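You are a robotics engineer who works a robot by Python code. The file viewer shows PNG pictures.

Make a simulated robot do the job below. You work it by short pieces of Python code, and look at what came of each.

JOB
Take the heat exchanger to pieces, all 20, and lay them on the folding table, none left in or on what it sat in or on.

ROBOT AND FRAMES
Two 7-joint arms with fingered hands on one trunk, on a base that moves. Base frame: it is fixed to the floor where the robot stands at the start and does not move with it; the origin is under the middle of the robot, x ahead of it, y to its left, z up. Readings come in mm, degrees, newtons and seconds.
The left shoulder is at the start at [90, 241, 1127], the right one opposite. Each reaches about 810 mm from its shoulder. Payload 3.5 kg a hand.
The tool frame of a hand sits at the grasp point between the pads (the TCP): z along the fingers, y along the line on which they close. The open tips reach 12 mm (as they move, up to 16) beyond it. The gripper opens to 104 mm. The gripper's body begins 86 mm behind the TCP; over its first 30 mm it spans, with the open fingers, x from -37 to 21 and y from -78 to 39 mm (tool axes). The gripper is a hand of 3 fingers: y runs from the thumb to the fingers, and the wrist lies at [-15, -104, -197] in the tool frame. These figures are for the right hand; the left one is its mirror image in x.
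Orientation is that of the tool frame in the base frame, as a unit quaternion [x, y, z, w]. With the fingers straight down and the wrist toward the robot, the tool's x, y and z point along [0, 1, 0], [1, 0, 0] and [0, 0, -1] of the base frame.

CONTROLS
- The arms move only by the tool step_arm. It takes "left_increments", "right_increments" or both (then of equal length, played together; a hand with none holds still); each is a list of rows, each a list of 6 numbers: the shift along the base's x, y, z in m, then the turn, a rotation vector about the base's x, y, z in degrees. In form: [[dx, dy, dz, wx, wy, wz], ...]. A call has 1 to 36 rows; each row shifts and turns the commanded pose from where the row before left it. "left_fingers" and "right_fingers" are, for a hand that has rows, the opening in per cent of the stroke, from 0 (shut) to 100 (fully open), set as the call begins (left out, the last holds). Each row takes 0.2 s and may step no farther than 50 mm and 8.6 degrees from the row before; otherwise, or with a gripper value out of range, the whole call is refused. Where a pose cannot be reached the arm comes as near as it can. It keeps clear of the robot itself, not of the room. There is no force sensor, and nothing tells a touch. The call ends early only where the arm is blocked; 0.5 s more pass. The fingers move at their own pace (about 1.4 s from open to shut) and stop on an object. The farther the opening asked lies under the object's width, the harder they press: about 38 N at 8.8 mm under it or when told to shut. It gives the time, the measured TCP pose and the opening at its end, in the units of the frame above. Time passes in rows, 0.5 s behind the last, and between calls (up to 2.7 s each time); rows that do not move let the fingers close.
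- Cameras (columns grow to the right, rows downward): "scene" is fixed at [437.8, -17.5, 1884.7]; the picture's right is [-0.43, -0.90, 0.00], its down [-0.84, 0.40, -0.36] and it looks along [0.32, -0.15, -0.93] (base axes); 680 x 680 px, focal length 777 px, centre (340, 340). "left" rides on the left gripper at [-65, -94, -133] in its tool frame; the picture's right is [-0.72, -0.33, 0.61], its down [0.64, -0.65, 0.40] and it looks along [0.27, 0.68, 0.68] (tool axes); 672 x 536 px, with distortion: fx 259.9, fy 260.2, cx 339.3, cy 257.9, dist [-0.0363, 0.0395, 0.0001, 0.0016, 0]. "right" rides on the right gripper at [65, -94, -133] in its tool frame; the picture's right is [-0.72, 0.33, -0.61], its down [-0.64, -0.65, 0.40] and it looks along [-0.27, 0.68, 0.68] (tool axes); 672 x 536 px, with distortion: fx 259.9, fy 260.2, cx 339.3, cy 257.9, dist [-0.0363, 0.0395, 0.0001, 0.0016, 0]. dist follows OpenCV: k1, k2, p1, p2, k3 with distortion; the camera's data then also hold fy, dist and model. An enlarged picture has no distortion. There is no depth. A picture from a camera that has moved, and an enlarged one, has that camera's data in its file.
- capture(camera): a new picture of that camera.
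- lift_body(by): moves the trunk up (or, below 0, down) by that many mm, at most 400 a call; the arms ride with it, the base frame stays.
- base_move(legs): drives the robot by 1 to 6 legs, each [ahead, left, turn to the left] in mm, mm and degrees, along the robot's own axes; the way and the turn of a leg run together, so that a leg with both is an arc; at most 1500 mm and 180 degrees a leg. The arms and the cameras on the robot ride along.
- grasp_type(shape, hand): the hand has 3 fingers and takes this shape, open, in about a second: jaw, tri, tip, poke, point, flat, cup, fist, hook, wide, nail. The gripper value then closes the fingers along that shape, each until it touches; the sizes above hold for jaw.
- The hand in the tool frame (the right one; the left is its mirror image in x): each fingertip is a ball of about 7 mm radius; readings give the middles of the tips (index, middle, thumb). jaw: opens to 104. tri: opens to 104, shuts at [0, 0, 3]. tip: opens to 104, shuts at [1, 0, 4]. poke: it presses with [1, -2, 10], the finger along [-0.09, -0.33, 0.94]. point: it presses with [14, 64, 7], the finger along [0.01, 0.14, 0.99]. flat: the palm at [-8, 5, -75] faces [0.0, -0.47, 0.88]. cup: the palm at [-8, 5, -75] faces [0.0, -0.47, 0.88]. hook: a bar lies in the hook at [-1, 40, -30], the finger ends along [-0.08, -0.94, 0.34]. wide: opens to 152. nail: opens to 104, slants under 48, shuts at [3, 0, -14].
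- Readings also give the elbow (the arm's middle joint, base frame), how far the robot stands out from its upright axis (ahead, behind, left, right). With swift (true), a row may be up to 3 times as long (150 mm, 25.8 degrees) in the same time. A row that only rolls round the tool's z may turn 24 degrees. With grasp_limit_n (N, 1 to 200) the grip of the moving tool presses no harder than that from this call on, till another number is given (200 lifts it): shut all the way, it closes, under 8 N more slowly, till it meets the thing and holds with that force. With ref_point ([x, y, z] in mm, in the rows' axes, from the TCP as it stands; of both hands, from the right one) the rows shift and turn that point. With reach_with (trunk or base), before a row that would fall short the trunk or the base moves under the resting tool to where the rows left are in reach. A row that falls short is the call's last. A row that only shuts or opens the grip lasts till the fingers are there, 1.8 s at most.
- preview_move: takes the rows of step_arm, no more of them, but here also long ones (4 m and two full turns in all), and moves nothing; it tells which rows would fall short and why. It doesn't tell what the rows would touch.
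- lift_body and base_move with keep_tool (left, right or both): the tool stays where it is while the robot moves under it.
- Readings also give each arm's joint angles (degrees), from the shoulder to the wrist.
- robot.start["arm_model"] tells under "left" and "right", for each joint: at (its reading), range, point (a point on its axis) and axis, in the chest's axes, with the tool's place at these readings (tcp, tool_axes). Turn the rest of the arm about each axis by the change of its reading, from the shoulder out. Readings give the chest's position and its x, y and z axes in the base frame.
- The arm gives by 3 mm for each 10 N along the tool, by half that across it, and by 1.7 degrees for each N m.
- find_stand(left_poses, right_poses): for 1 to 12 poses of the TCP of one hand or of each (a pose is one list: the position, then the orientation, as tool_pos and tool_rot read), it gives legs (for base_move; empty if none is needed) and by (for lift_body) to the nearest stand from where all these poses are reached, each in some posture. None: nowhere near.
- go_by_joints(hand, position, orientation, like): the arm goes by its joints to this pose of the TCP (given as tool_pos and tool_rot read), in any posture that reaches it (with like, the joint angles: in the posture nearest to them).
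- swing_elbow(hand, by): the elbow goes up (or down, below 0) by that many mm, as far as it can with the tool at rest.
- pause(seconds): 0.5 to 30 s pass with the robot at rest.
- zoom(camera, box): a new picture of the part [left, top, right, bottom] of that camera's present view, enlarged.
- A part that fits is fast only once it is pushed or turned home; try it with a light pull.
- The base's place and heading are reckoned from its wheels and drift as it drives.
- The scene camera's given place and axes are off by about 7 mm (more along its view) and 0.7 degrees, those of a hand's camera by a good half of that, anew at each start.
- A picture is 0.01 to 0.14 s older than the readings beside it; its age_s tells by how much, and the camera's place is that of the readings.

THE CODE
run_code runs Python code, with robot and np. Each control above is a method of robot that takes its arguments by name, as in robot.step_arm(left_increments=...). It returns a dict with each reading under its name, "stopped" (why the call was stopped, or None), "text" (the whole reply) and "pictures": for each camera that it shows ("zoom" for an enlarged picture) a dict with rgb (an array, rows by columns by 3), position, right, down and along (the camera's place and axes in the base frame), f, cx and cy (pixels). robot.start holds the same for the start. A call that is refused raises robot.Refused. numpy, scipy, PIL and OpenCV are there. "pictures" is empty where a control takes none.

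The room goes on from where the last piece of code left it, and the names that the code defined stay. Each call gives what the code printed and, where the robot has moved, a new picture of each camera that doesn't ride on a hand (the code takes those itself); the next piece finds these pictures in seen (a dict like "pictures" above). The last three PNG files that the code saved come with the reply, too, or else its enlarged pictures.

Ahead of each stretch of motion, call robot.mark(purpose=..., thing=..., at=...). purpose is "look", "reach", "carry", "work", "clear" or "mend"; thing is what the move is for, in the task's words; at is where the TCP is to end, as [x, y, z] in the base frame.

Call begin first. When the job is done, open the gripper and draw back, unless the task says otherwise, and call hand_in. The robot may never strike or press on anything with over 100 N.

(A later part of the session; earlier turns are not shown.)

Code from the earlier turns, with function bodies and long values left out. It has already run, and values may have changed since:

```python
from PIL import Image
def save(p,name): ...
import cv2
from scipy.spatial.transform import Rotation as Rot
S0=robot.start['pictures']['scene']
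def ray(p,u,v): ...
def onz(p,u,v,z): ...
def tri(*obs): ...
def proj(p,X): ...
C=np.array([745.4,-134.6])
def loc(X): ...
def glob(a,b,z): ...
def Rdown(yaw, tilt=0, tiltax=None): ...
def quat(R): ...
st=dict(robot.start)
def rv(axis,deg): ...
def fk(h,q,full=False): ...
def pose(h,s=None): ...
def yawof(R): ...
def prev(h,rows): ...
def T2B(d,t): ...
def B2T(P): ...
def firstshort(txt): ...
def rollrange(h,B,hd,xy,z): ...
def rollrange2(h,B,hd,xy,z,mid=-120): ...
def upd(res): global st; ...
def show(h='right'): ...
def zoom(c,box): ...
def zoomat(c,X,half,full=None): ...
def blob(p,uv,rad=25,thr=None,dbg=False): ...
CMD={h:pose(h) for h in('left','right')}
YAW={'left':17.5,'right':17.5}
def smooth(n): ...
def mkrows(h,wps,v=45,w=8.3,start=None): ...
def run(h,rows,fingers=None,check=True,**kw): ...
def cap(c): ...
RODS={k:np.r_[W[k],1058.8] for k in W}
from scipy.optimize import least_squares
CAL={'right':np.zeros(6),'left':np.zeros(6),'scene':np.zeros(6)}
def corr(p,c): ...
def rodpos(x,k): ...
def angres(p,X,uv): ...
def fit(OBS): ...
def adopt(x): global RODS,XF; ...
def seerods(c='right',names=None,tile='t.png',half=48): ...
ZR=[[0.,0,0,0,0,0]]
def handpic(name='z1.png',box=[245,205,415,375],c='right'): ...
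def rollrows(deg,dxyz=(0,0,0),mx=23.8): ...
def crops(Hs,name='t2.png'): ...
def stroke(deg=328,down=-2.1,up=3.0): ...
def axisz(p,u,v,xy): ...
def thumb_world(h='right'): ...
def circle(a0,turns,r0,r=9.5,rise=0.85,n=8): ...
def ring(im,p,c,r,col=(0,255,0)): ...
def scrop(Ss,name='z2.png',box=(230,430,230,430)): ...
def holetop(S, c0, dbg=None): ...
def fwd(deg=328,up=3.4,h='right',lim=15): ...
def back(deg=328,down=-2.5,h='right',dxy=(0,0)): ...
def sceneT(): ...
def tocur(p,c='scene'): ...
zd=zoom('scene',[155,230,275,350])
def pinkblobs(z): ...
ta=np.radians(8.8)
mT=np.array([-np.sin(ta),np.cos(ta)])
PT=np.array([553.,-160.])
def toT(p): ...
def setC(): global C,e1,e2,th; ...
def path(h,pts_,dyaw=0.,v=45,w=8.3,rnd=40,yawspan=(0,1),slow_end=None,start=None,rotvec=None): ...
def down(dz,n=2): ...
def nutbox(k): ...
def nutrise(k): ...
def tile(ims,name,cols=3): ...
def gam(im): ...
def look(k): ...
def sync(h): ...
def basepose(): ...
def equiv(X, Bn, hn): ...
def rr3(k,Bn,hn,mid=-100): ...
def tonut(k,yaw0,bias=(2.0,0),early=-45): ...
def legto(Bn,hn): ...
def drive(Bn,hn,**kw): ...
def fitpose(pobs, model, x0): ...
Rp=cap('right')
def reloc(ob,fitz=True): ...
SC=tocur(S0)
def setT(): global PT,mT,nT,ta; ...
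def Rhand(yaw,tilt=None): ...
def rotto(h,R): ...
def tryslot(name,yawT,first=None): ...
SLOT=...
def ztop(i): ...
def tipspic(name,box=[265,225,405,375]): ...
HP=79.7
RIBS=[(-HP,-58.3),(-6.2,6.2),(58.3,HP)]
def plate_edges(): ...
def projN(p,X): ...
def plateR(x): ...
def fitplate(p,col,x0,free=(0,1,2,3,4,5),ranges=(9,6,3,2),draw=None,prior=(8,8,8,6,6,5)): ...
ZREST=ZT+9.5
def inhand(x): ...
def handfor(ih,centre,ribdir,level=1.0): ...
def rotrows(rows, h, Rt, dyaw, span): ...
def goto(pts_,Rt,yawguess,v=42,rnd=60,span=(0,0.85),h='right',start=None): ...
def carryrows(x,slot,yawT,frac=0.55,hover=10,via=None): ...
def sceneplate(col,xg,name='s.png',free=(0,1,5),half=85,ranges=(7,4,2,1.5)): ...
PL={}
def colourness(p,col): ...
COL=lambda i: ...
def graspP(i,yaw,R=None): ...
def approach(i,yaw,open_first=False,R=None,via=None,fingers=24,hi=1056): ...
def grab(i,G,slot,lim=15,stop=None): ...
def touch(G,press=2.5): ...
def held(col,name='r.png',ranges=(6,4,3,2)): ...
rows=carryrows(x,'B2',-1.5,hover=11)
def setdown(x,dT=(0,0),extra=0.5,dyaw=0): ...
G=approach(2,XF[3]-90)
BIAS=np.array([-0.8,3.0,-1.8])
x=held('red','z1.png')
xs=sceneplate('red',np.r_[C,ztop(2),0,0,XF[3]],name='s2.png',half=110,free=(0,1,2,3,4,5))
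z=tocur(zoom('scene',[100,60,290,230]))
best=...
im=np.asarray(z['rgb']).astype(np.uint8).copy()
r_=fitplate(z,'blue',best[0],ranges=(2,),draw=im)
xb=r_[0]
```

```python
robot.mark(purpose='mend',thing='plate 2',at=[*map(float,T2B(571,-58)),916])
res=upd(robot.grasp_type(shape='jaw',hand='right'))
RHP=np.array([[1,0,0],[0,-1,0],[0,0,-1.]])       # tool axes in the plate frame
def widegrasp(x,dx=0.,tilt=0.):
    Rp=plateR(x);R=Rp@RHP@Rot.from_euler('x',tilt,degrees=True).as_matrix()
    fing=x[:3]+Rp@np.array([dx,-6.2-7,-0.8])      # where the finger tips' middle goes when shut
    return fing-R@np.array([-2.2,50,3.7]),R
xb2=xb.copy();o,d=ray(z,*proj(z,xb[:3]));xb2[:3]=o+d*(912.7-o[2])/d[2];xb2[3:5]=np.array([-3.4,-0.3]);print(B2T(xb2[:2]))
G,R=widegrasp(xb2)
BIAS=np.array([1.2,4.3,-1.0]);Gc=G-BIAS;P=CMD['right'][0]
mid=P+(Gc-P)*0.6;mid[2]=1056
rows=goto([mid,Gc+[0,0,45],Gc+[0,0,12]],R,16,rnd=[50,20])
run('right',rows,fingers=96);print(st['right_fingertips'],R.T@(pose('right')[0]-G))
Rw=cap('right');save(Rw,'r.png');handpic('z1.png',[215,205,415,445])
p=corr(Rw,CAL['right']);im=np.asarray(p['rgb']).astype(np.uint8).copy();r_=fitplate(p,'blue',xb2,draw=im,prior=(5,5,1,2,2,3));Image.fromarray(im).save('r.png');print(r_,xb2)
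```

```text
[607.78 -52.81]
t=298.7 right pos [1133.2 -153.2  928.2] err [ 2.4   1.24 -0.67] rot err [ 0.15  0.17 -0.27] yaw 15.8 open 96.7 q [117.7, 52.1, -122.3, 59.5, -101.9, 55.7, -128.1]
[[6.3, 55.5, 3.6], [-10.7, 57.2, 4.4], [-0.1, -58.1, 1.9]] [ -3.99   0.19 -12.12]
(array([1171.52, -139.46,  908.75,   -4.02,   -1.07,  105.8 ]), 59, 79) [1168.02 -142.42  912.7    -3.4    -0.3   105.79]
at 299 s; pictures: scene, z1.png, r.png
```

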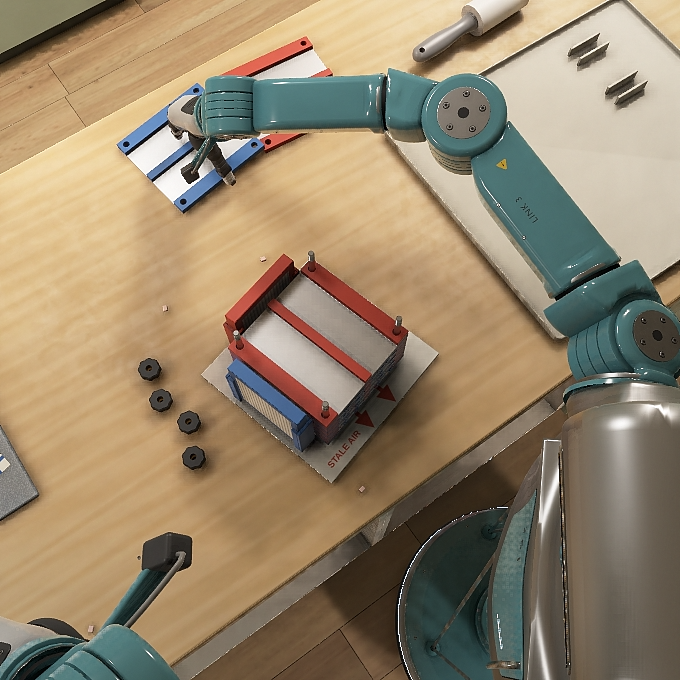

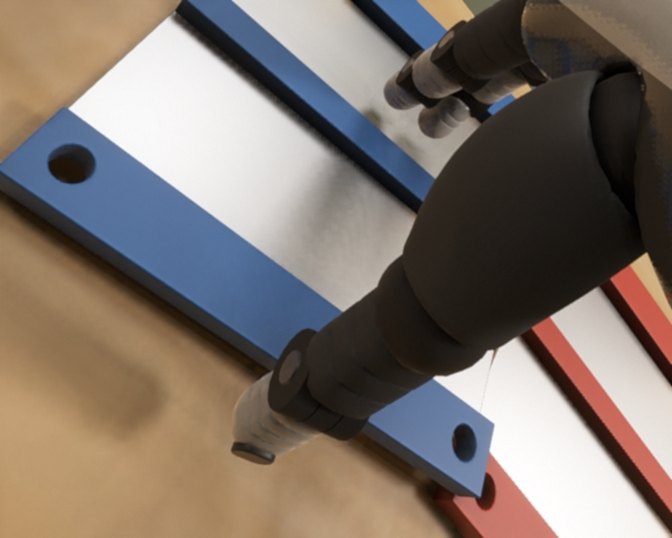

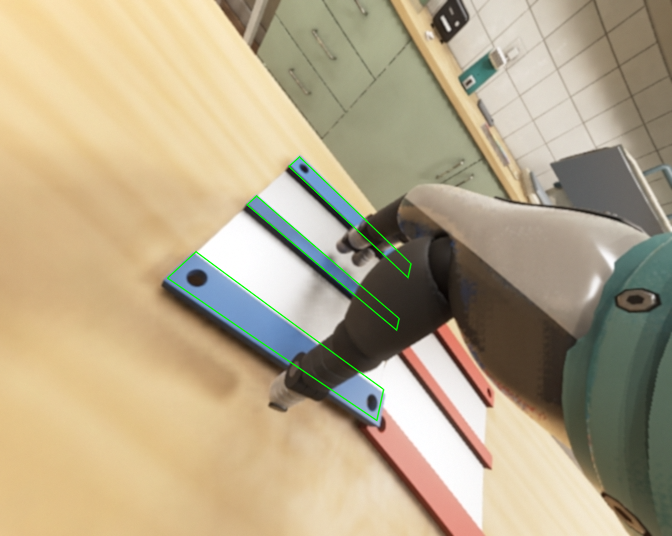

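```python
d=R@np.array([4.0,1.0,0])/1000
run('right',[[d[0],d[1],-0.007,0,0,0],[0,0,-0.007,0,0,0]]);print(R.T@(pose('right')[0]-G))
handpic('z1.png',[215,205,415,445])
run('right',ZR*3,fingers=0,grasp_limit_n=20,check=False);print(st['right_fingertips'])
handpic('z2.png',[215,205,415,445])
run('right',[[0,0,0.005,0,0,0],[0,0,0.008,0,0,0]]);print(st['right_fingertips'])
handpic('z3.png',[215,205,415,445])
```

```text
t=299.7 right pos [1133.  -147.6  915.4] err [2.33 2.72 0.53] rot err [ 0.14 -0.41 -0.42] yaw 15.8 open 96.7 q [115.9, 51.3, -122.4, 58.9, -102.9, 54.0, -126.5]
[2.19 1.66 0.33]
t=301.0 right pos [1132.9 -147.7  915.8] err [2.23 2.62 0.93] rot err [ 0.35 -0.7  -0.15] yaw 15.8 open 81.9 q [116.0, 51.4, -122.4, 59.0, -103.1, 53.8, -126.3]
[[6.4, 46.6, 3.4], [-11.3, 47.7, 3.3], [-0.1, -54.4, 2.8]]
t=302.0 right pos [1131.5 -147.8  924.5] err [ 0.83  2.52 -3.37] rot err [ 0.15  0.17 -0.27] yaw 15.8 open 81.2 q [117.0, 51.5, -121.9, 58.9, -102.0, 55.6, -127.7]
[[5.7, 43.0, 4.0], [-10.9, 45.5, 4.4], [0.1, -50.8, 2.6]]
at 302 s; pictures: scene, z1.png, z2.png, z3.png
```

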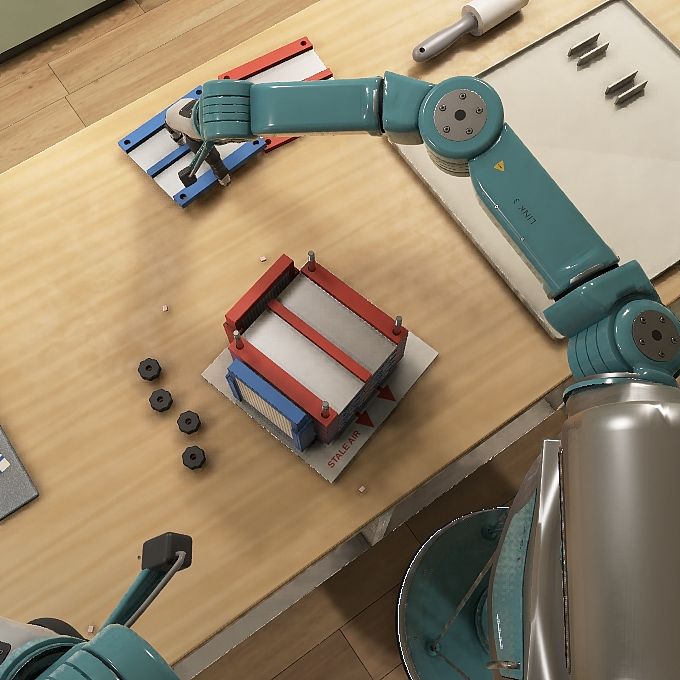

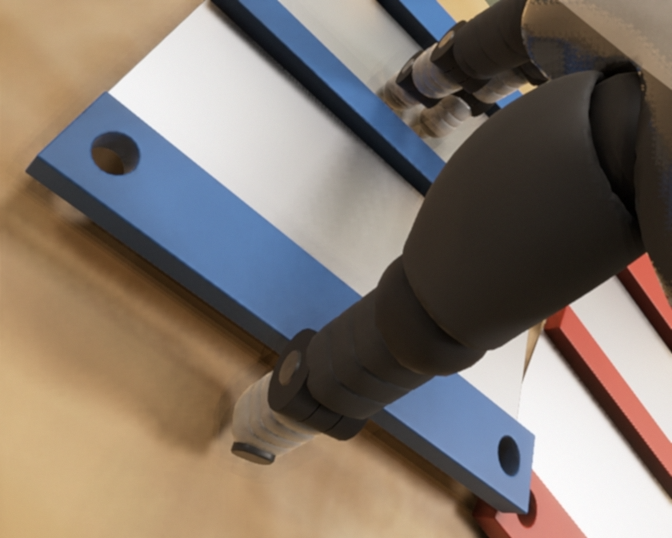

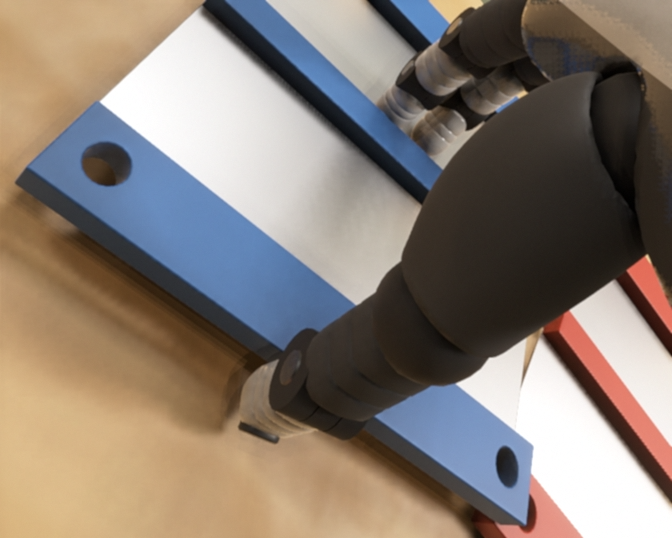

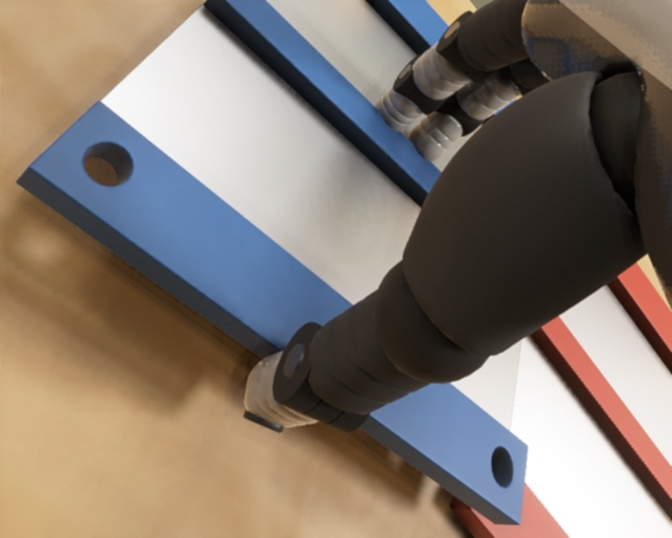

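```python
TIPOFF=np.array([-2.2,33.5,4.0])
def held(col,name='r.png',ranges=(6,4,3,2)):
    import io,contextlib
    p=corr(cap('right'),CAL['right']);P,R=pose('right')
    yw=yawof(R);yw+=360*round((YAW['right']-yw)/360);best=None
    for tx in (-3,0,3):
      for ty in (-4,0,4):
        tw=R@np.array([tx,ty,0.])+np.degrees(Rot.from_matrix(R@Rdown(yw).T).as_rotvec())
        x0=np.r_[P+R@TIPOFF,tw[0],tw[1],yw+90]
        with contextlib.redirect_stdout(io.StringIO()): r_=fitplate(p,col,x0,ranges=ranges,prior=(4,4,0.7,5,5,5))
        if r_ is not None and (best is None or r_[1]>best[1]): best=r_
    im=np.asarray(p['rgb']).astype(np.uint8).copy()
    if best is None: Image.fromarray(im).save(name);print('no plate');return None
    x=best[0];R2=plateR(x)
    for y0,y1 in RIBS:
        pts_=np.array([[a,y0,0] for a in np.linspace(-HP,HP,9)]+[[a,y1,0] for a in np.linspace(HP,-HP,9)])
        cv2.polylines(im,[np.round(projN(p,x[:3]+pts_@R2.T)*8).astype(np.int32)],True,(0,255,0),1,cv2.LINE_AA,3)
    Image.fromarray(im).save(name)
    print('plate',x,'inl',best[1:],'in tool',R.T@(x[:3]-P),'tilt(tool)',(R.T@np.r_[x[3:5],0])[:2],'dyaw %.1f'%(x[5]-yw-90),'open',st['right_opening'])
    return x
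x=held('blue');print('T',B2T(x[:2]),x[5]-np.degrees(ta)-90)
xs=sceneplate('blue',x,half=95)
save(zoom('right',[290,205,402,295]),'z1.png')
```

```text
plate [1174.12 -139.49  911.42    0.62   -2.56  105.38] inl (59, 74) in tool [-2.69 43.46 12.67] tilt(tool) [-2.63 -0.08] dyaw -0.1 open 81.2
T [614.2  -50.68] 8.010790467964
scene: T [612.7 -56.4] z 911.4 rot 9.9 (26, 47)
at 302 s; pictures: r.png, s.png, z1.png
```

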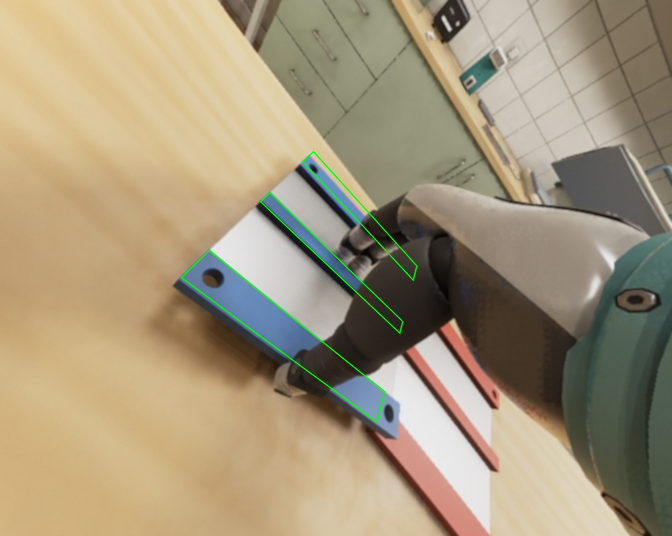

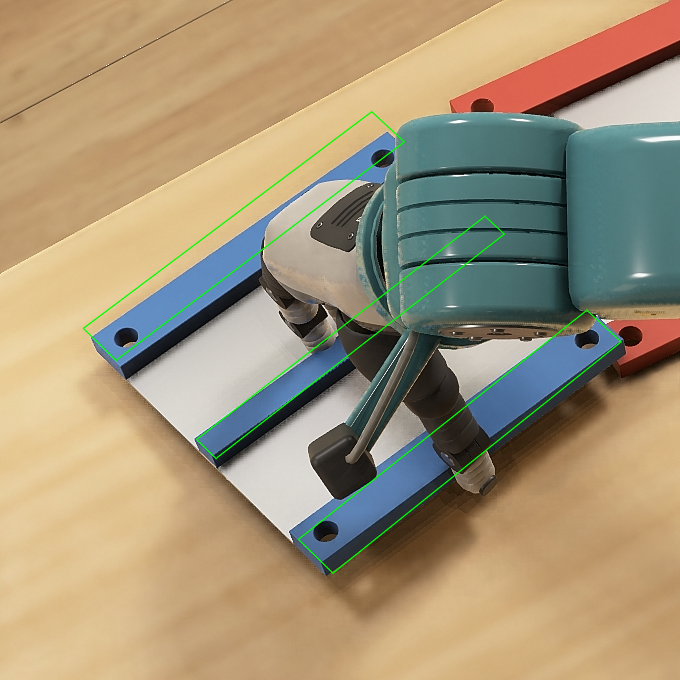

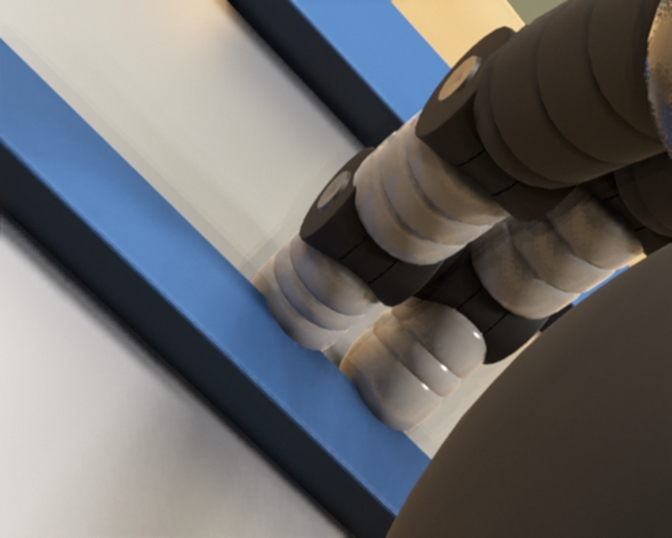

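```python
def colourness(p,col):
    im=cv2.GaussianBlur(np.asarray(p['rgb']).astype(np.float32),(0,0),0.6);s=im.sum(2)+10
    r,g,b=im[...,0],im[...,1],im[...,2]
    if col=='red': c=np.clip(((r-g)/s-0.12)/0.16,0,1)
    else: c=np.clip(((b-r)/s+0.0)/0.16,0,1)
    dark=np.clip((75-im.mean(2))/35,0,1)
    if col=='blue': dark*=np.clip(((b-r)+14)/10,0,1)
    else: dark*=np.clip(((r-g)/s-0.06)/0.08,0,1)
    return np.maximum(c,dark)
TIPOFF=np.array([-2.2,33.0,3.0])
x=held('blue');print('T',B2T(x[:2]),x[5]-np.degrees(ta)-90)
xs=sceneplate('blue',x,half=95)
```

```text
plate [1172.   -140.26  914.42   -0.46    1.96  105.65] inl (70, 96) in tool [-3.03 41.17  9.72] tilt(tool) [2.01 0.08] dyaw 0.1 open 81.2
T [612.   -51.18] 8.287318692341472
scene: T [609.45 -55.87] z 914.4 rot 8.8 (52, 71)
at 302 s; pictures: r.png, s.png
```

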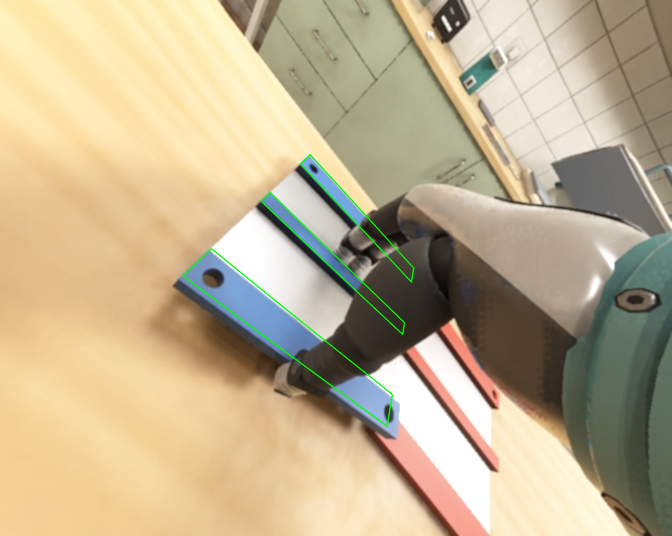

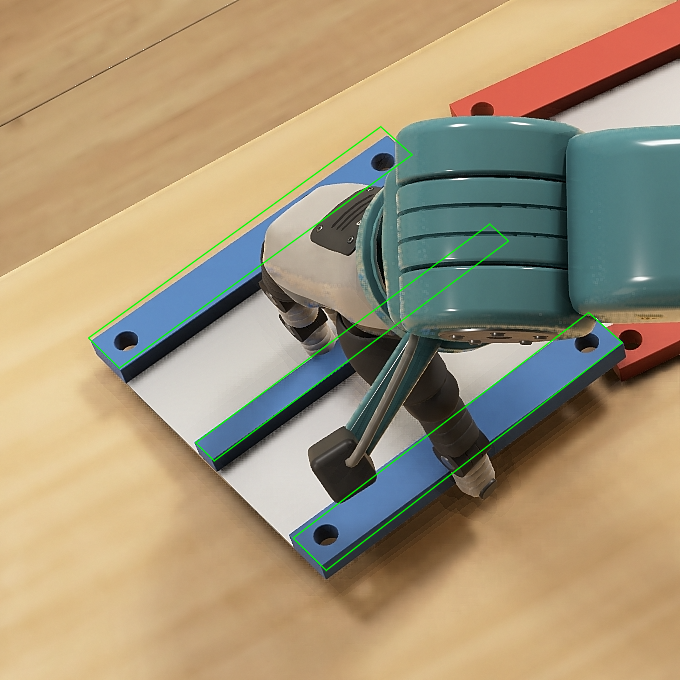

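```python
def plate_edges():
    E=[]
    for y0,y1 in RIBS:
        for y in (y0,y1):
            for x in np.linspace(-HP+4,HP-4,20): E.append(([x,y,0],[1,0,0],[0,-1 if y==y0 else 1,0]))
        for x in (-HP,HP):
            for y in np.linspace(y0+2.5,y1-2.5,12 if y1-y0>15 else 6): E.append(([x,y,0],[0,1,0],[np.sign(x),0,0]))
    return [np.array(a,float) for a in zip(*E)]
PE=plate_edges()
def drawplate(im,p,x,col=(0,255,0)):
    R2=plateR(x)
    for y0,y1 in RIBS:
        pts_=np.array([[a,y0,0] for a in np.linspace(-HP,HP,9)]+[[a,y1,0] for a in np.linspace(HP,-HP,9)])
        cv2.polylines(im,[np.round(projN(p,x[:3]+pts_@R2.T)*8).astype(np.int32)],True,col,1,cv2.LINE_AA,3)
def held(col,name='r.png',ranges=(8,5,3,2)):
    import io,contextlib
    z_=zoom('right',[130,115,470,470]);p=corr(z_,CAL['right']);cap('right');P,R=pose('right')
    yw=yawof(R);yw+=360*round((YAW['right']-yw)/360);best=None
    for tx in (-3,1,5,9):
      for ty in (-4,0,4):
        tw=R@np.array([tx,ty,0.])+np.degrees(Rot.from_matrix(R@Rdown(yw).T).as_rotvec())
        x0=np.r_[P+R@TIPOFF,tw[0],tw[1],yw+90]
        with contextlib.redirect_stdout(io.StringIO()): r_=fitplate(p,col,x0,ranges=ranges,prior=(4,4,1.5,6,6,5))
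        if r_ is not None and (best is None or r_[1]>best[1]): best=r_
    im=np.asarray(p['rgb']).astype(np.uint8).copy()
    if best is None: Image.fromarray(im).save(name);print('no plate');return None
    x=best[0];drawplate(im,p,x);Image.fromarray(im).save(name)
    print('plate',x,'inl',best[1:],'in tool',R.T@(x[:3]-P),'tilt(tool)',(R.T@np.r_[x[3:5],0])[:2],'dyaw %.1f'%(x[5]-yw-90),'open',st['right_opening'])
    return x
x=held('blue');print('T',B2T(x[:2]),x[5]-np.degrees(ta)-90)
xs=sceneplate('blue',x,half=95)
```

```text
plate [1166.12 -142.31  920.55   -0.95    4.02  105.64] inl (109, 116) in tool [-3.76 34.88  3.7 ] tilt(tool) [4.12 0.16] dyaw 0.1 open 81.2
T [605.9  -52.45] 8.275269551001003
scene: T [604.43 -55.14] z 920.5 rot 8.1 (73, 121)
at 302 s; pictures: r.png, s.png
```

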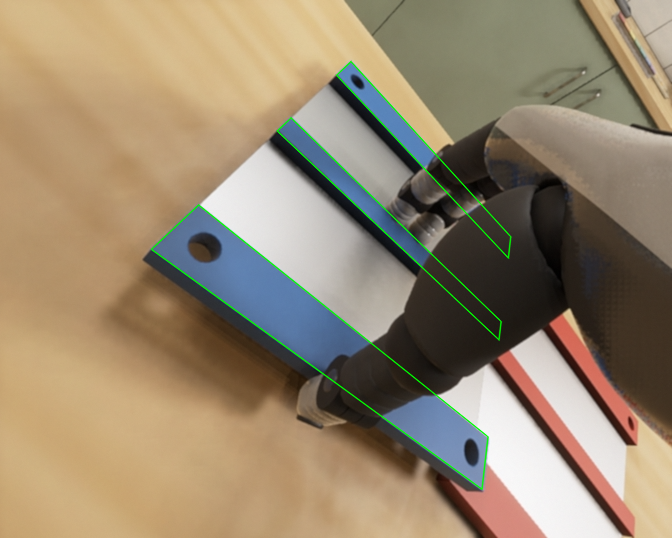

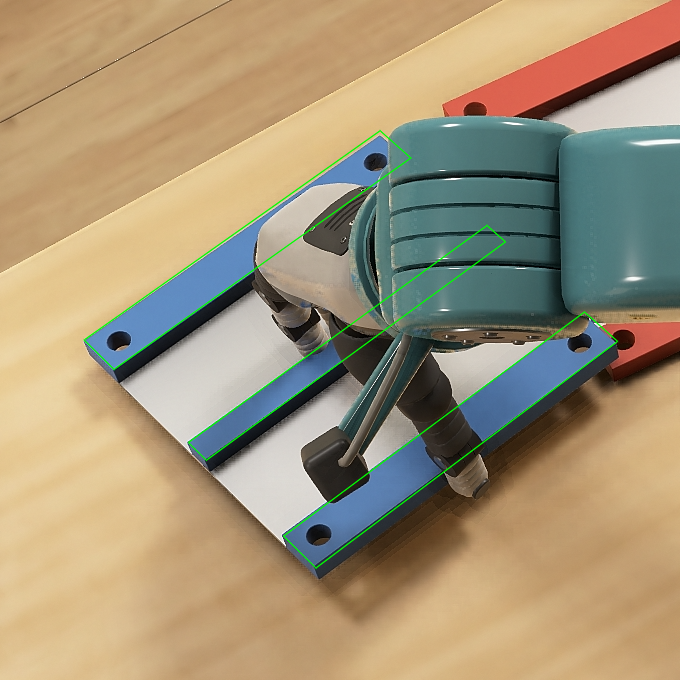

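```python
def handfor(ih,centre,ribdir,tilt=0.):
    Rp=Rot.from_euler('z',ribdir,degrees=True).as_matrix()@Rot.from_euler('x',tilt,degrees=True).as_matrix();R=Rp@ih[1].T
    return np.array(centre)-R@ih[0],R
def moveplate(x,centre,ribdir,tilt=2.5,n=3,sink=0.0):
    # relative move of the held plate from its measured pose x to the pose asked
    Pm,Rm=pose('right');Pt,Rt=handfor(inhand(x),centre,ribdir,tilt)
    dP=(Pt-Pm)/1000;rv_=np.degrees(Rot.from_matrix(Rt@Rm.T).as_rotvec());dP[2]-=sink/1000
    rows=[[dP[0]/(n-1),dP[1]/(n-1),dP[2]*0.55/(n-1),*(rv_/(n-1))]]*(n-1)+[[0,0,dP[2]*0.45,0,0,0]]
    return [[float(a) for a in r_] for r_ in rows]
cen=x[:2]+(T2B(610,-51)-xs[:2])
rows=moveplate(x,np.r_[cen,ZREST+3.5],np.degrees(ta)+90-1.5,n=4);print(np.array(rows)*[1000,1000,1000,1,1,1])
run('right',rows)
x=held('blue');xs=sceneplate('blue',x,half=95)
```

```text
[[ 1.49  3.59 -1.84  0.04 -0.54 -3.26]
 [ 1.49  3.59 -1.84  0.04 -0.54 -3.26]
 [ 1.49  3.59 -1.84  0.04 -0.54 -3.26]
 [ 0.    0.   -4.52  0.    0.    0.  ]]
t=303.1 right pos [1135.2 -136.3  916. ] err [ 0.06  3.25 -1.82] rot err [0.07 0.04 0.02] yaw 6.0 open 81.2 q [114.6, 46.1, -123.0, 54.5, -104.9, 58.8, -116.1]
plate [1169.16 -137.84  912.61   -0.42    2.66   96.02] inl (104, 115) in tool [-4.85 33.55  4.25] tilt(tool) [ 2.69 -0.13] dyaw -0.0 open 81.2
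scene: T [609.26 -49.05] z 912.6 rot -1.2 (74, 123)
at 303 s; pictures: scene, r.png, s.png
```

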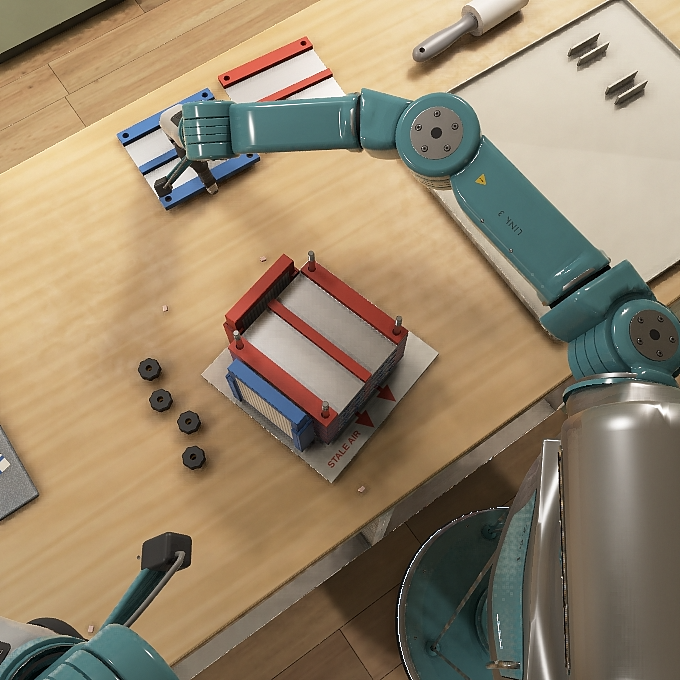

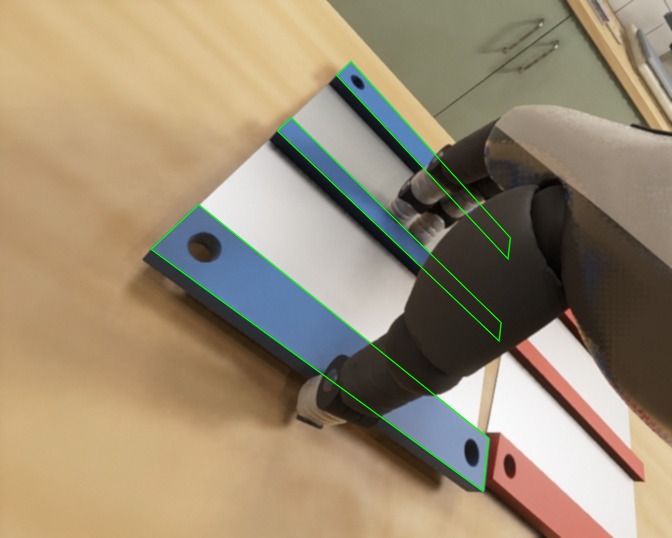

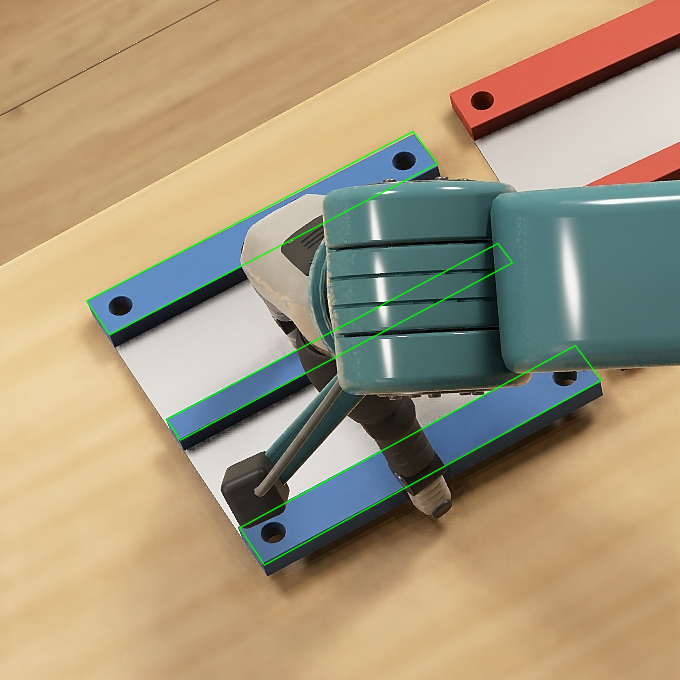

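```python
d=-3*mT/1000
run('right',[[d[0],d[1],-0.0025,0,0,0]])
robot.mark(purpose='clear',thing='plate 2',at=[*map(float,CMD['right'][0][:2]),960])
run('right',ZR,fingers=96,check=False);print(st['right_fingertips'])
xs=sceneplate('blue',np.r_[xs[:2],ZREST,0,0,xs[5]],half=95)
B0,h0=basepose()
def rel2w(v): return np.r_[basepose()[0],0]+Rot.from_euler('z',basepose()[1],degrees=True).apply(v)
for rel,dy in (((250,520,1200),30),((200,560,1150),45),((300,560,1250),30),((150,600,1150),60)):
    rows=path('left',[rel2w(rel)],dyaw=dy,v=45)
    print(rel,len(rows),prev('left',rows)[:150])
```

```text
t=303.7 right pos [1135.8 -138.   914.4] err [ 0.28  4.52 -0.92] rot err [-0.17 -0.21  0.11] yaw 6.0 open 81.2 q [114.5, 46.4, -123.1, 54.7, -105.3, 58.4, -115.9]
t=304.9 right pos [1135.6 -138.1  914.2] err [ 0.08  4.42 -1.12] rot err [-0.01 -0.04  0.11] yaw 6.0 open 98.6 q [114.5, 46.4, -123.1, 54.6, -105.1, 58.5, -116.1]
[[5.7, 56.7, 3.3], [-10.8, 57.3, 4.3], [0.3, -59.2, 2.3]]
scene: T [609.74 -51.19] z 908.0 rot -1.3 (95, 128)
(250, 520, 1200) 13 left hand would fall short: row 9, 10, 11, 12, 13 (row 9: joint 1, 6 at its end (1 is at the shoulder); short by 36.0 mm and 2.0 degrees; another post
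(200, 560, 1150) 14 left hand would fall short: row 8, 9, 10, 11, 12, 13, 14 (row 8: joint 1, 6 at its end (1 is at the shoulder); short by 19.0 mm and 1.0 degrees; anoth
(300, 560, 1250) 12 left hand would fall short: row 8, 9, 10, 11, 12 (row 8: joint 1, 6 at its end (1 is at the shoulder); short by 5.0 mm and 0.0 degrees; another postur
(150, 600, 1150) 15 left hand would fall short: row 7, 8, 9, 10, 11, 12, 13, 14, 15 (row 7: joint 1, 6 at its end (1 is at the shoulder); short by 9.0 mm and 1.0 degrees;
at 305 s; pictures: scene, s.png
```

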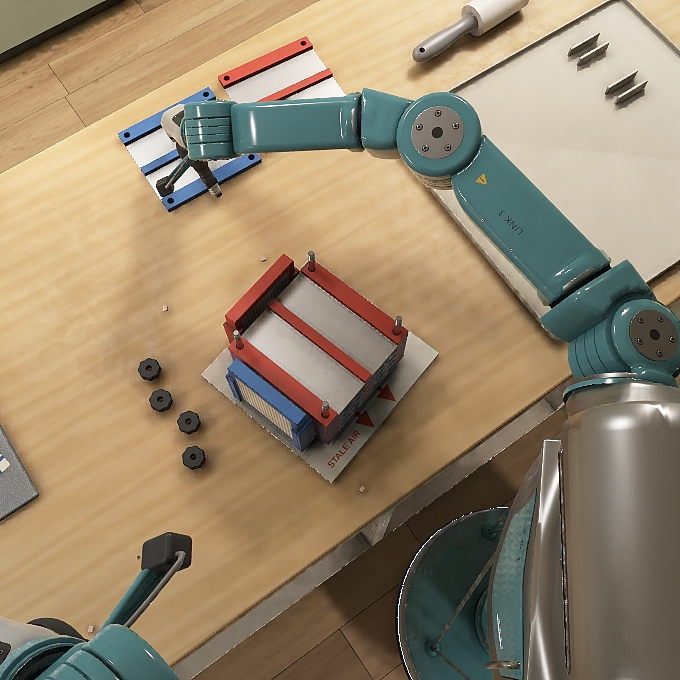

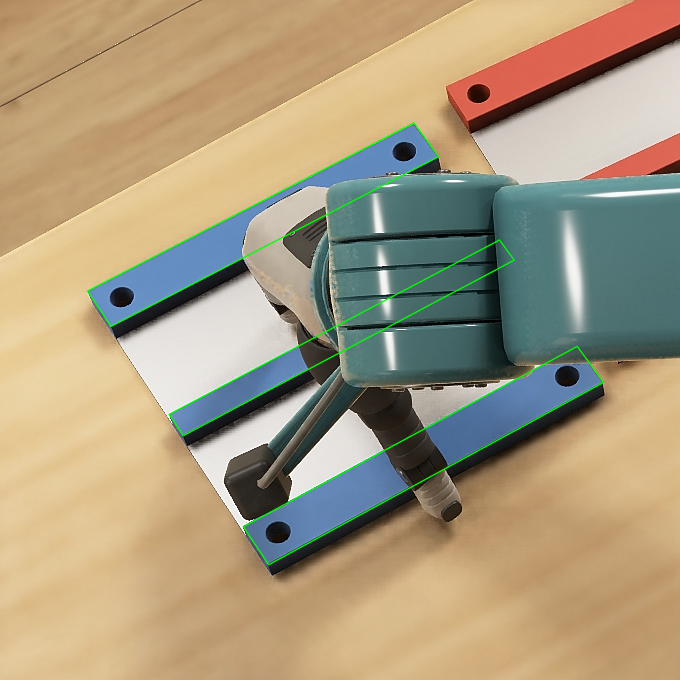

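```python
PL['B2']=xs
for rel,dy in (((420,600,1280),45),((400,620,1200),45),((380,600,1230),20),((450,560,1250),30),((350,650,1200),60)):
    rows=path('left',[rel2w(rel)],dyaw=dy,v=45)
    print(rel,len(rows),prev('left',rows)[:110])
zF=zoom('scene',[210,240,340,460]);save(zF,'z1.png');zFc=tocur(zF)
Rpc=corr(Rp,CAL['right']);im=np.asarray(Rp['rgb']).astype(np.uint8)
Image.fromarray(cv2.resize(im[180:536,50:330],None,fx=3,fy=3,interpolation=cv2.INTER_CUBIC)).save('z2.png')
```

```text
(420, 600, 1280) 12 every row is in reach
left fingertips at the last pose, as now bent (base frame): [[81.0, 397.0, 1277.0], [64.
(400, 620, 1200) 13 every row is in reach
left fingertips at the last pose, as now bent (base frame): [[53.0, 393.0, 1197.0], [36.
(380, 600, 1230) 13 every row is in reach
left fingertips at the last pose, as now bent (base frame): [[82.0, 360.0, 1227.0], [66.
(450, 560, 1250) 11 every row is in reach
left fingertips at the last pose, as now bent (base frame): [[146.0, 396.0, 1248.0], [12
(350, 650, 1200) 14 left hand would fall short: row 11, 12, 13, 14 (row 11: joint 1, 6 at its end (1 is at the shoulder); short by
at 305 s; pictures: scene, z1.png, z2.png
```

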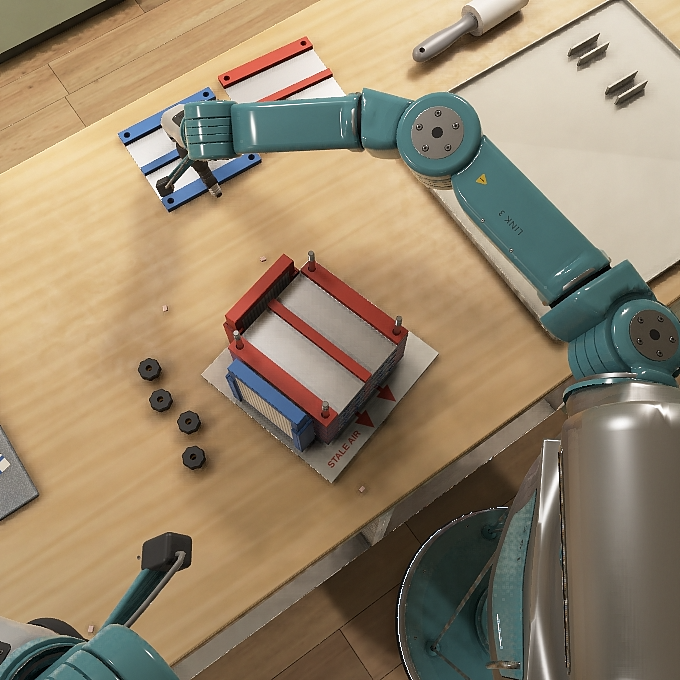

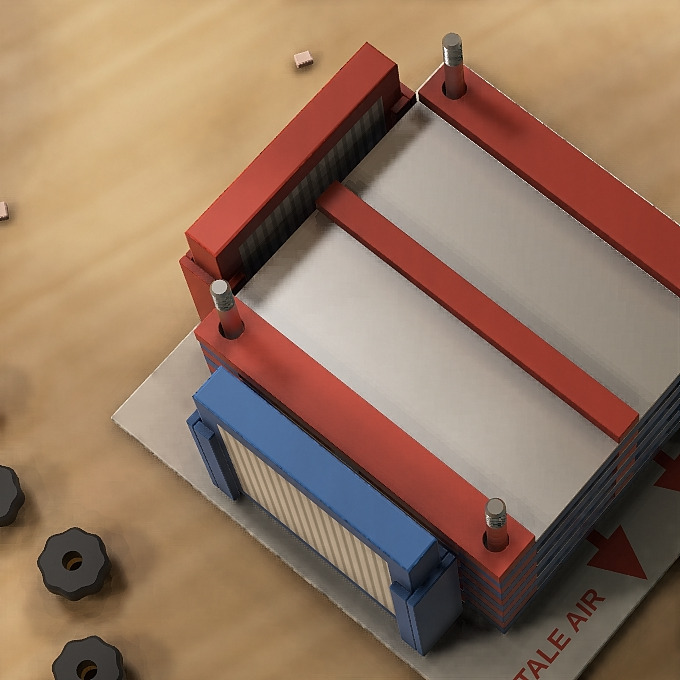

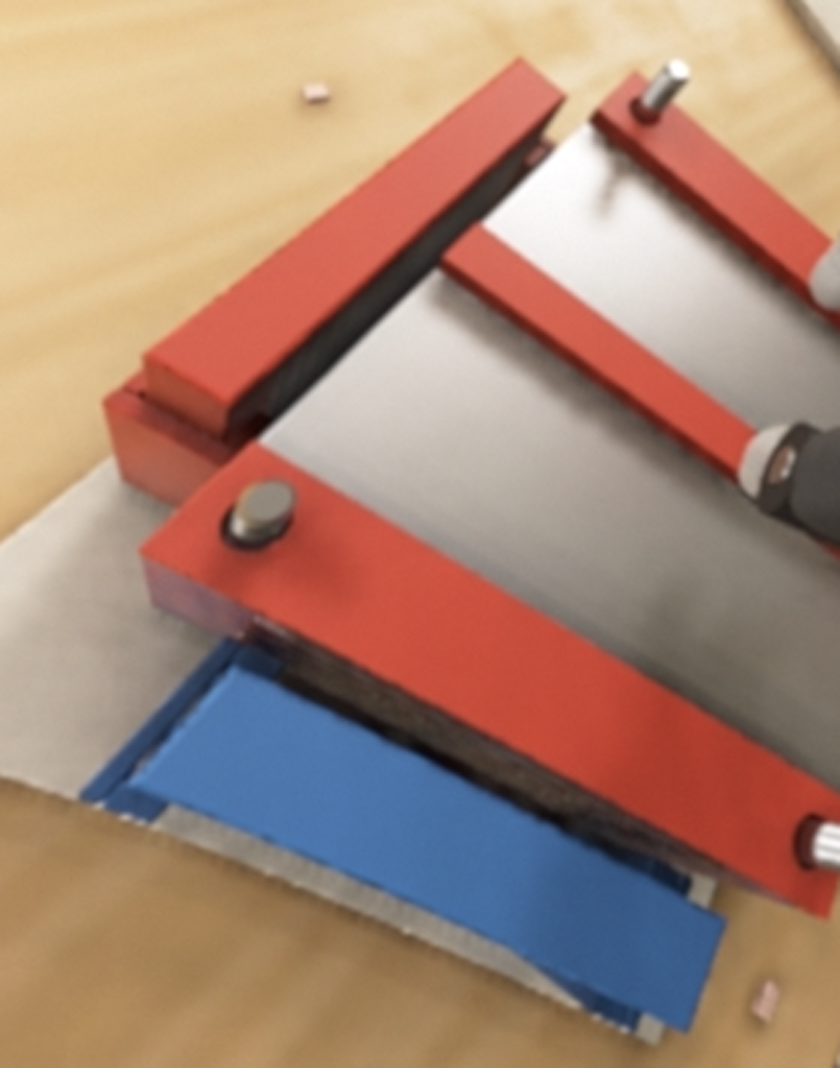

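```python
cv=lambda u,v:(50+(u+.5)/3-.5,180+(v+.5)/3-.5)
for nm,a,b in (('red FR outer',(367,41),(520,58)),('red FR inner',(398,65),(565,97)),('red FL outer',(187,234),(144,357)),('red FL inner',(218,257),(228,407)),
  ('blue far inner',(221,366),(240,668)),('blue far outer',(194,399),(135,785)),('blue near inner',(434,540),(724,921)),('blue near outer',(409,570),(686,1030)),('red guide',(180,259),(105,400)),('blue guide',(187,418),(82,798))):
    X,e=tri((zFc,*a),(Rpc,*cv(*b)));print(nm,loc(X),e)
```

```text
red FR outer [ 104.74  -56.25 1014.32] [0.1 0.1]
red FR inner [  88.58  -56.63 1013.02] [0.28 0.28]
red FL outer [ 104.51   54.44 1012.93] [0.44 0.44]
red FL inner [  88.08   54.37 1013.45] [0.72 0.72]
blue far inner [  54.64   87.86 1018.25] [0.09 0.09]
blue far outer [  54.64  104.12 1015.31] [0.01 0.01]
blue near inner [ -54.12   88.35 1016.88] [0.19 0.19]
blue near outer [ -54.28  103.7  1016.82] [0.3 0.3]
red guide [106.77  60.04 994.  ] [0.39 0.39]
blue guide [ 58.85 108.21 993.52] [0.19 0.19]
at 305 s; pictures: none, as the robot has not moved
```

```python
def run2(rr,lr,fingers=None):
    n=max(len(rr),len(lr));rr=rr+ZR*(n-len(rr));lr=lr+ZR*(n-len(lr))
    txt=robot.preview_move(right_increments=rr,left_increments=lr)['text']
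    if 'every row is in reach' not in txt: print(txt);raise RuntimeError('not in reach')
    a={} if fingers is None else {'right_fingers':fingers}
    res=upd(robot.step_arm(right_increments=rr,left_increments=lr,**a))
    for h,rows in (('right',rr),('left',lr)):
        P,R=CMD[h]
        for r_ in rows: P=P+np.array(r_[:3])*1000;R=Rot.from_rotvec(np.radians(r_[3:])).as_matrix()@R;YAW[h]+=r_[5]
        CMD[h]=(P,R);print(h,pose(h)[0],'err',pose(h)[0]-P)
    if res.get('stopped'): print(res['text']);raise RuntimeError('stopped')
S3B=T2B(-274,235);S3H=np.degrees(ta)
B0,h0=basepose();FB=glob(0,96,1011.)
X=equiv(np.r_[FB[:2],1085],S3B,S3H);yw=XF[3]-90+(h0-S3H);print(B2T(X),yw)
robot.mark(purpose='reach',thing='blue filter',at=[*map(float,FB)])
P=CMD['right'][0];mid=P+(X-P)*0.35;mid[2]=1085
rr=goto([P+[0,0,40],mid,X],Rhand(yw,0),yw,rnd=[25,70],span=(0.12,1))
lr=path('left',[rel2w((430,590,1280))],dyaw=40,v=43)
print(len(rr),len(lr))
run2(rr[:1],lr[:1]) if 0 else None
run2(rr,lr)
drive(S3B,S3H)
save(cap('right'),'r.png')
```

```text
[167.81  58.83] -20.380000000000003
13 12
right [ 718.5  -83.4 1082.6] err [ 1.13  4.72 -2.4 ]
left [  95.3  339.  1281.9] err [0.02 2.28 1.9 ]
t 310.8 base [255.8, 31.1, 10.2] T [-274.67  236.25] R err [ 1.48 -2.81 -1.6 ] L err [ 1.08 -3.92  1.1 ]
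at 311 s; pictures: scene, r.png
```

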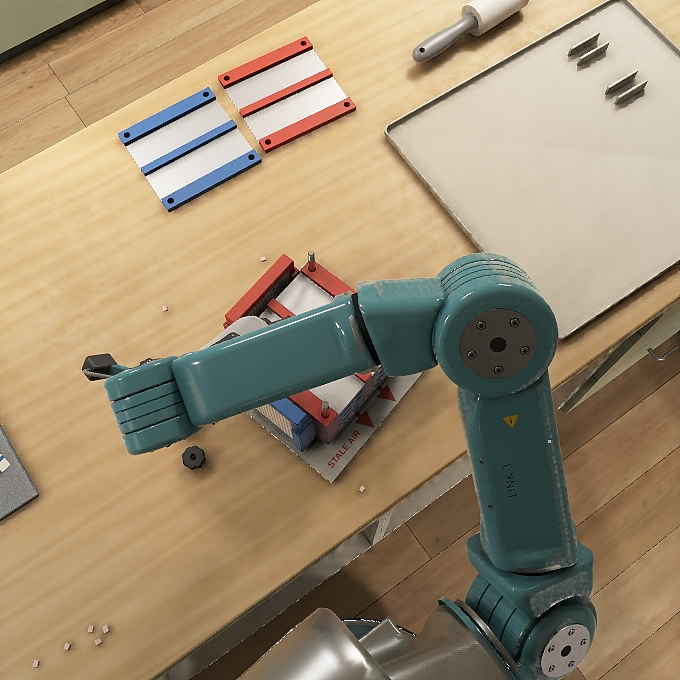

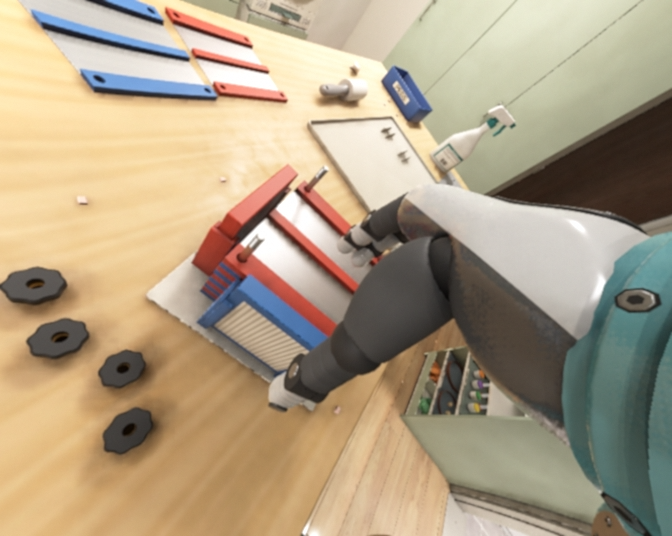

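```python
Rn=cap('right');ims=[];ZR_={}
for k,(u,v) in {'FL':(258,241),'FR':(324,169),'crumb':(82,200),'B2':(150,85)}.items():
    w=56 if k!='B2' else 85
    z=zoom('right',[max(u-w,0),max(v-w*.8,0),u+w,v+w*.8]);ZR_[k]=z;ims.append(np.asarray(z['rgb']).astype(np.uint8))
tile(ims,'t.png',2)
PLT={k:np.r_[B2T(v[:2]),v[5]-np.degrees(ta)] for k,v in PL.items()};PLC={'A3':'red','B2':'blue'};print(PLT)
```

```text
{'A3': array([ 611.  , -227.24,   85.36]), 'B2': array([609.74, -51.19,  88.66])}
at 311 s; pictures: t.png
```

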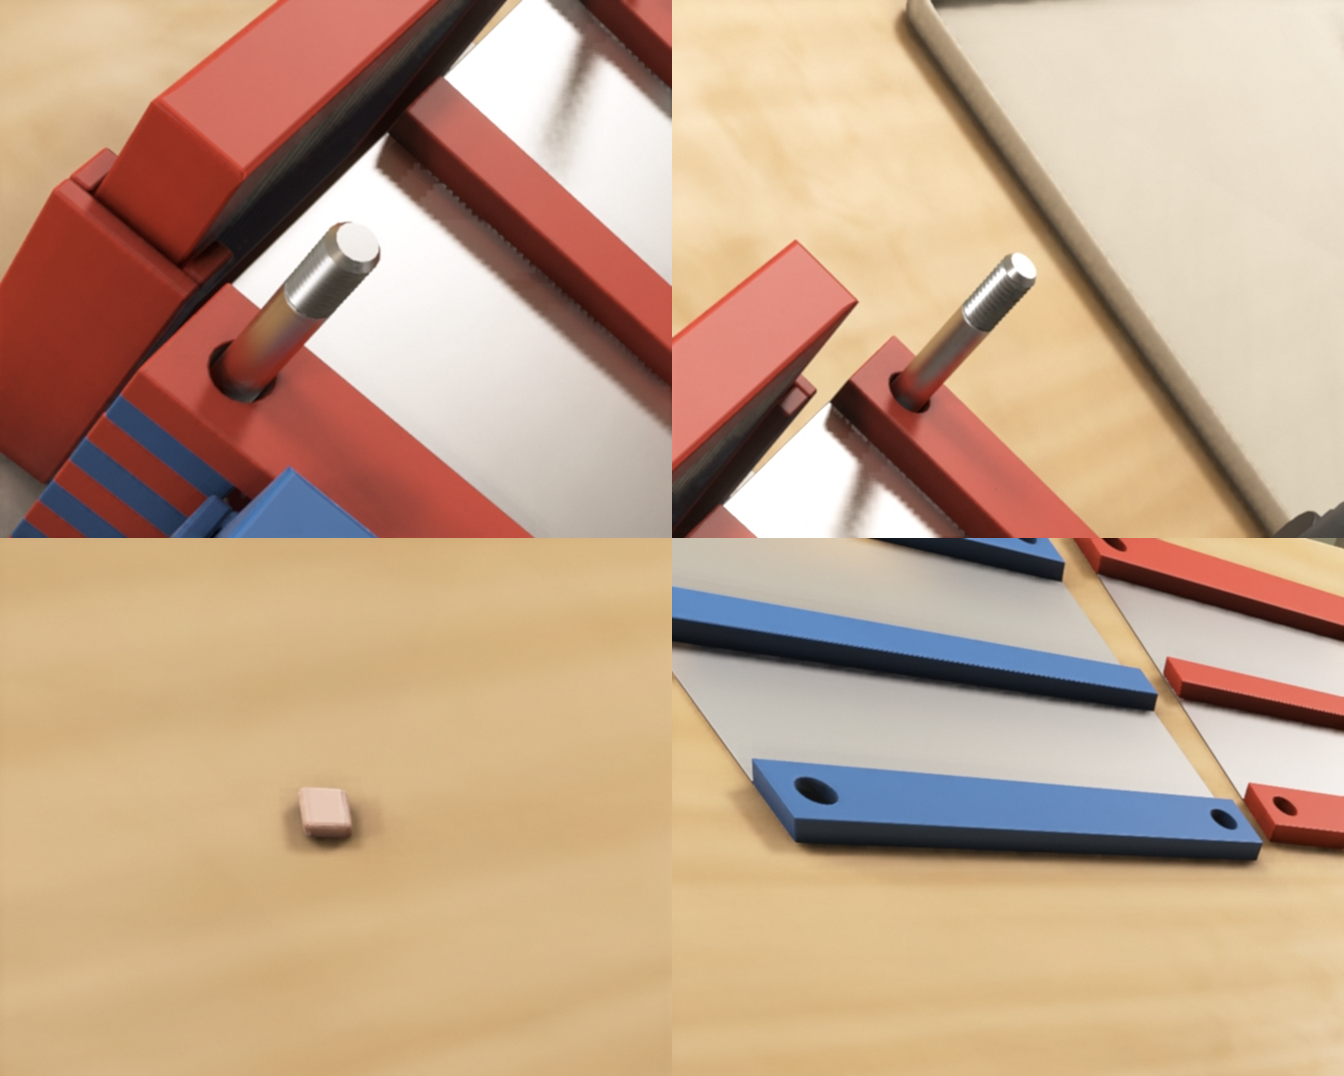

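```python
def holeT(name,sx,sy):
    d,t,a=PLT[name];a=np.radians(a);v=np.array([[np.cos(a),-np.sin(a)],[np.sin(a),np.cos(a)]])@np.array([69*sx,69*sy]);return np.r_[np.array([d,t])+v,ZREST]
def rodT(k): return np.r_[B2T(RODS[k][:2]),1041.]
CR1=np.r_[B2T(onz(tocur(zd),56.7,439,901.5)[:2]),901.5];print(CR1)
def reloc2(obs_):
    # obs_: (picture, uv, landmark in table coords); fits the table frame in the present base frame
    def w(x,L):
        a=np.radians(x[2]);return np.r_[x[:2]+np.array([[np.cos(a),-np.sin(a)],[np.sin(a),np.cos(a)]])@L[:2],L[2]+x[3]]
    def f(x): return np.r_[np.concatenate([angres(corr(p,CAL['right']),w(x,L),np.array(uv,float))/sg for p,uv,L,sg in obs_]),x[3]/1.5]
    s=least_squares(f,np.r_[PT,np.degrees(ta),0]);x=s.x
    cen=w(x,np.array([209.7,-20.1,0]))[:2];print('frame',cen,x[2]+16.02,'dz',x[3],'was',XF[:2],XF[3],'res',s.fun)
    return cen,x[2]+16.02
def setframe(cen,ang):
    global SC
    XF[:2]=cen;XF[3]=ang;adopt(XF);setC();setT();SC=tocur(S0)
cen,ang=reloc2([(ZR_['FL'],(357,240),rodT('FL'),.6),(ZR_['FR'],(1023-672,265),rodT('FR'),.6),(ZR_['crumb'],(324,805-538),CR1,1.5),(ZR_['B2'],(816-672,790-538),holeT('B2',1,1),2),(ZR_['B2'],(1224-672,819-538),holeT('B2',-1,1),2)])
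setframe(cen,ang);print('base T',B2T(basepose()[0]),basepose()[1]-np.degrees(ta),'hand',loc(pose('right')[0]),YAW['right']-XF[3])
```

```text
[402.69 111.39 901.5 ]
frame [ 772.42 -151.69] 24.64169586971688 dz 0.4919708881389932 was [ 769.04 -161.03] 23.387248650058726 res [ 0.32  0.14 -0.4  -0.01 -0.19 -0.41  0.16  0.1   0.09  0.19  0.33]
base T [-273.68  238.07] 1.5783041302831187 hand [   8.97  106.66 1083.4 ] -88.37179826039116
at 311 s; pictures: none, as the robot has not moved
```

```python
import inspect
print(pose('right'),CMD['right'] if isinstance(CMD,dict) else CMD,BIAS)
print(st.keys())
```

```text
(array([ 736.1,  -51. , 1083.4]), array([[ 0.9 ,  0.44, -0.  ],
       [ 0.44, -0.9 , -0.  ],
       [-0.  , -0.  , -1.  ]])) (array([ 734.62,  -48.19, 1085.  ]), array([[ 0.9 ,  0.44, -0.  ],
       [ 0.44, -0.9 , -0.  ],
       [-0.  ,  0.  , -1.  ]])) [ 1.2  4.3 -1. ]
dict_keys(['stopped', 'text', 'clock', 'left_tool_pos', 'left_tool_rot', 'left_opening', 'left_shape', 'left_fingertips', 'left_joint angles', 'left_elbow', 'right_tool_pos', 'right_tool_rot', 'right_opening', 'right_shape', 'right_fingertips', 'right_joint angles', 'right_elbow', 'trunk travel left (down, up)', 'robot x, y, heading', 'stands out', 'chest position', 'chest axes', 'pictures', 'arm_model', "right joints allow a turn about the tool's z of", 'taken', "left joints allow a turn about the tool's z of"])
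at 311 s; pictures: none, as the robot has not moved
```

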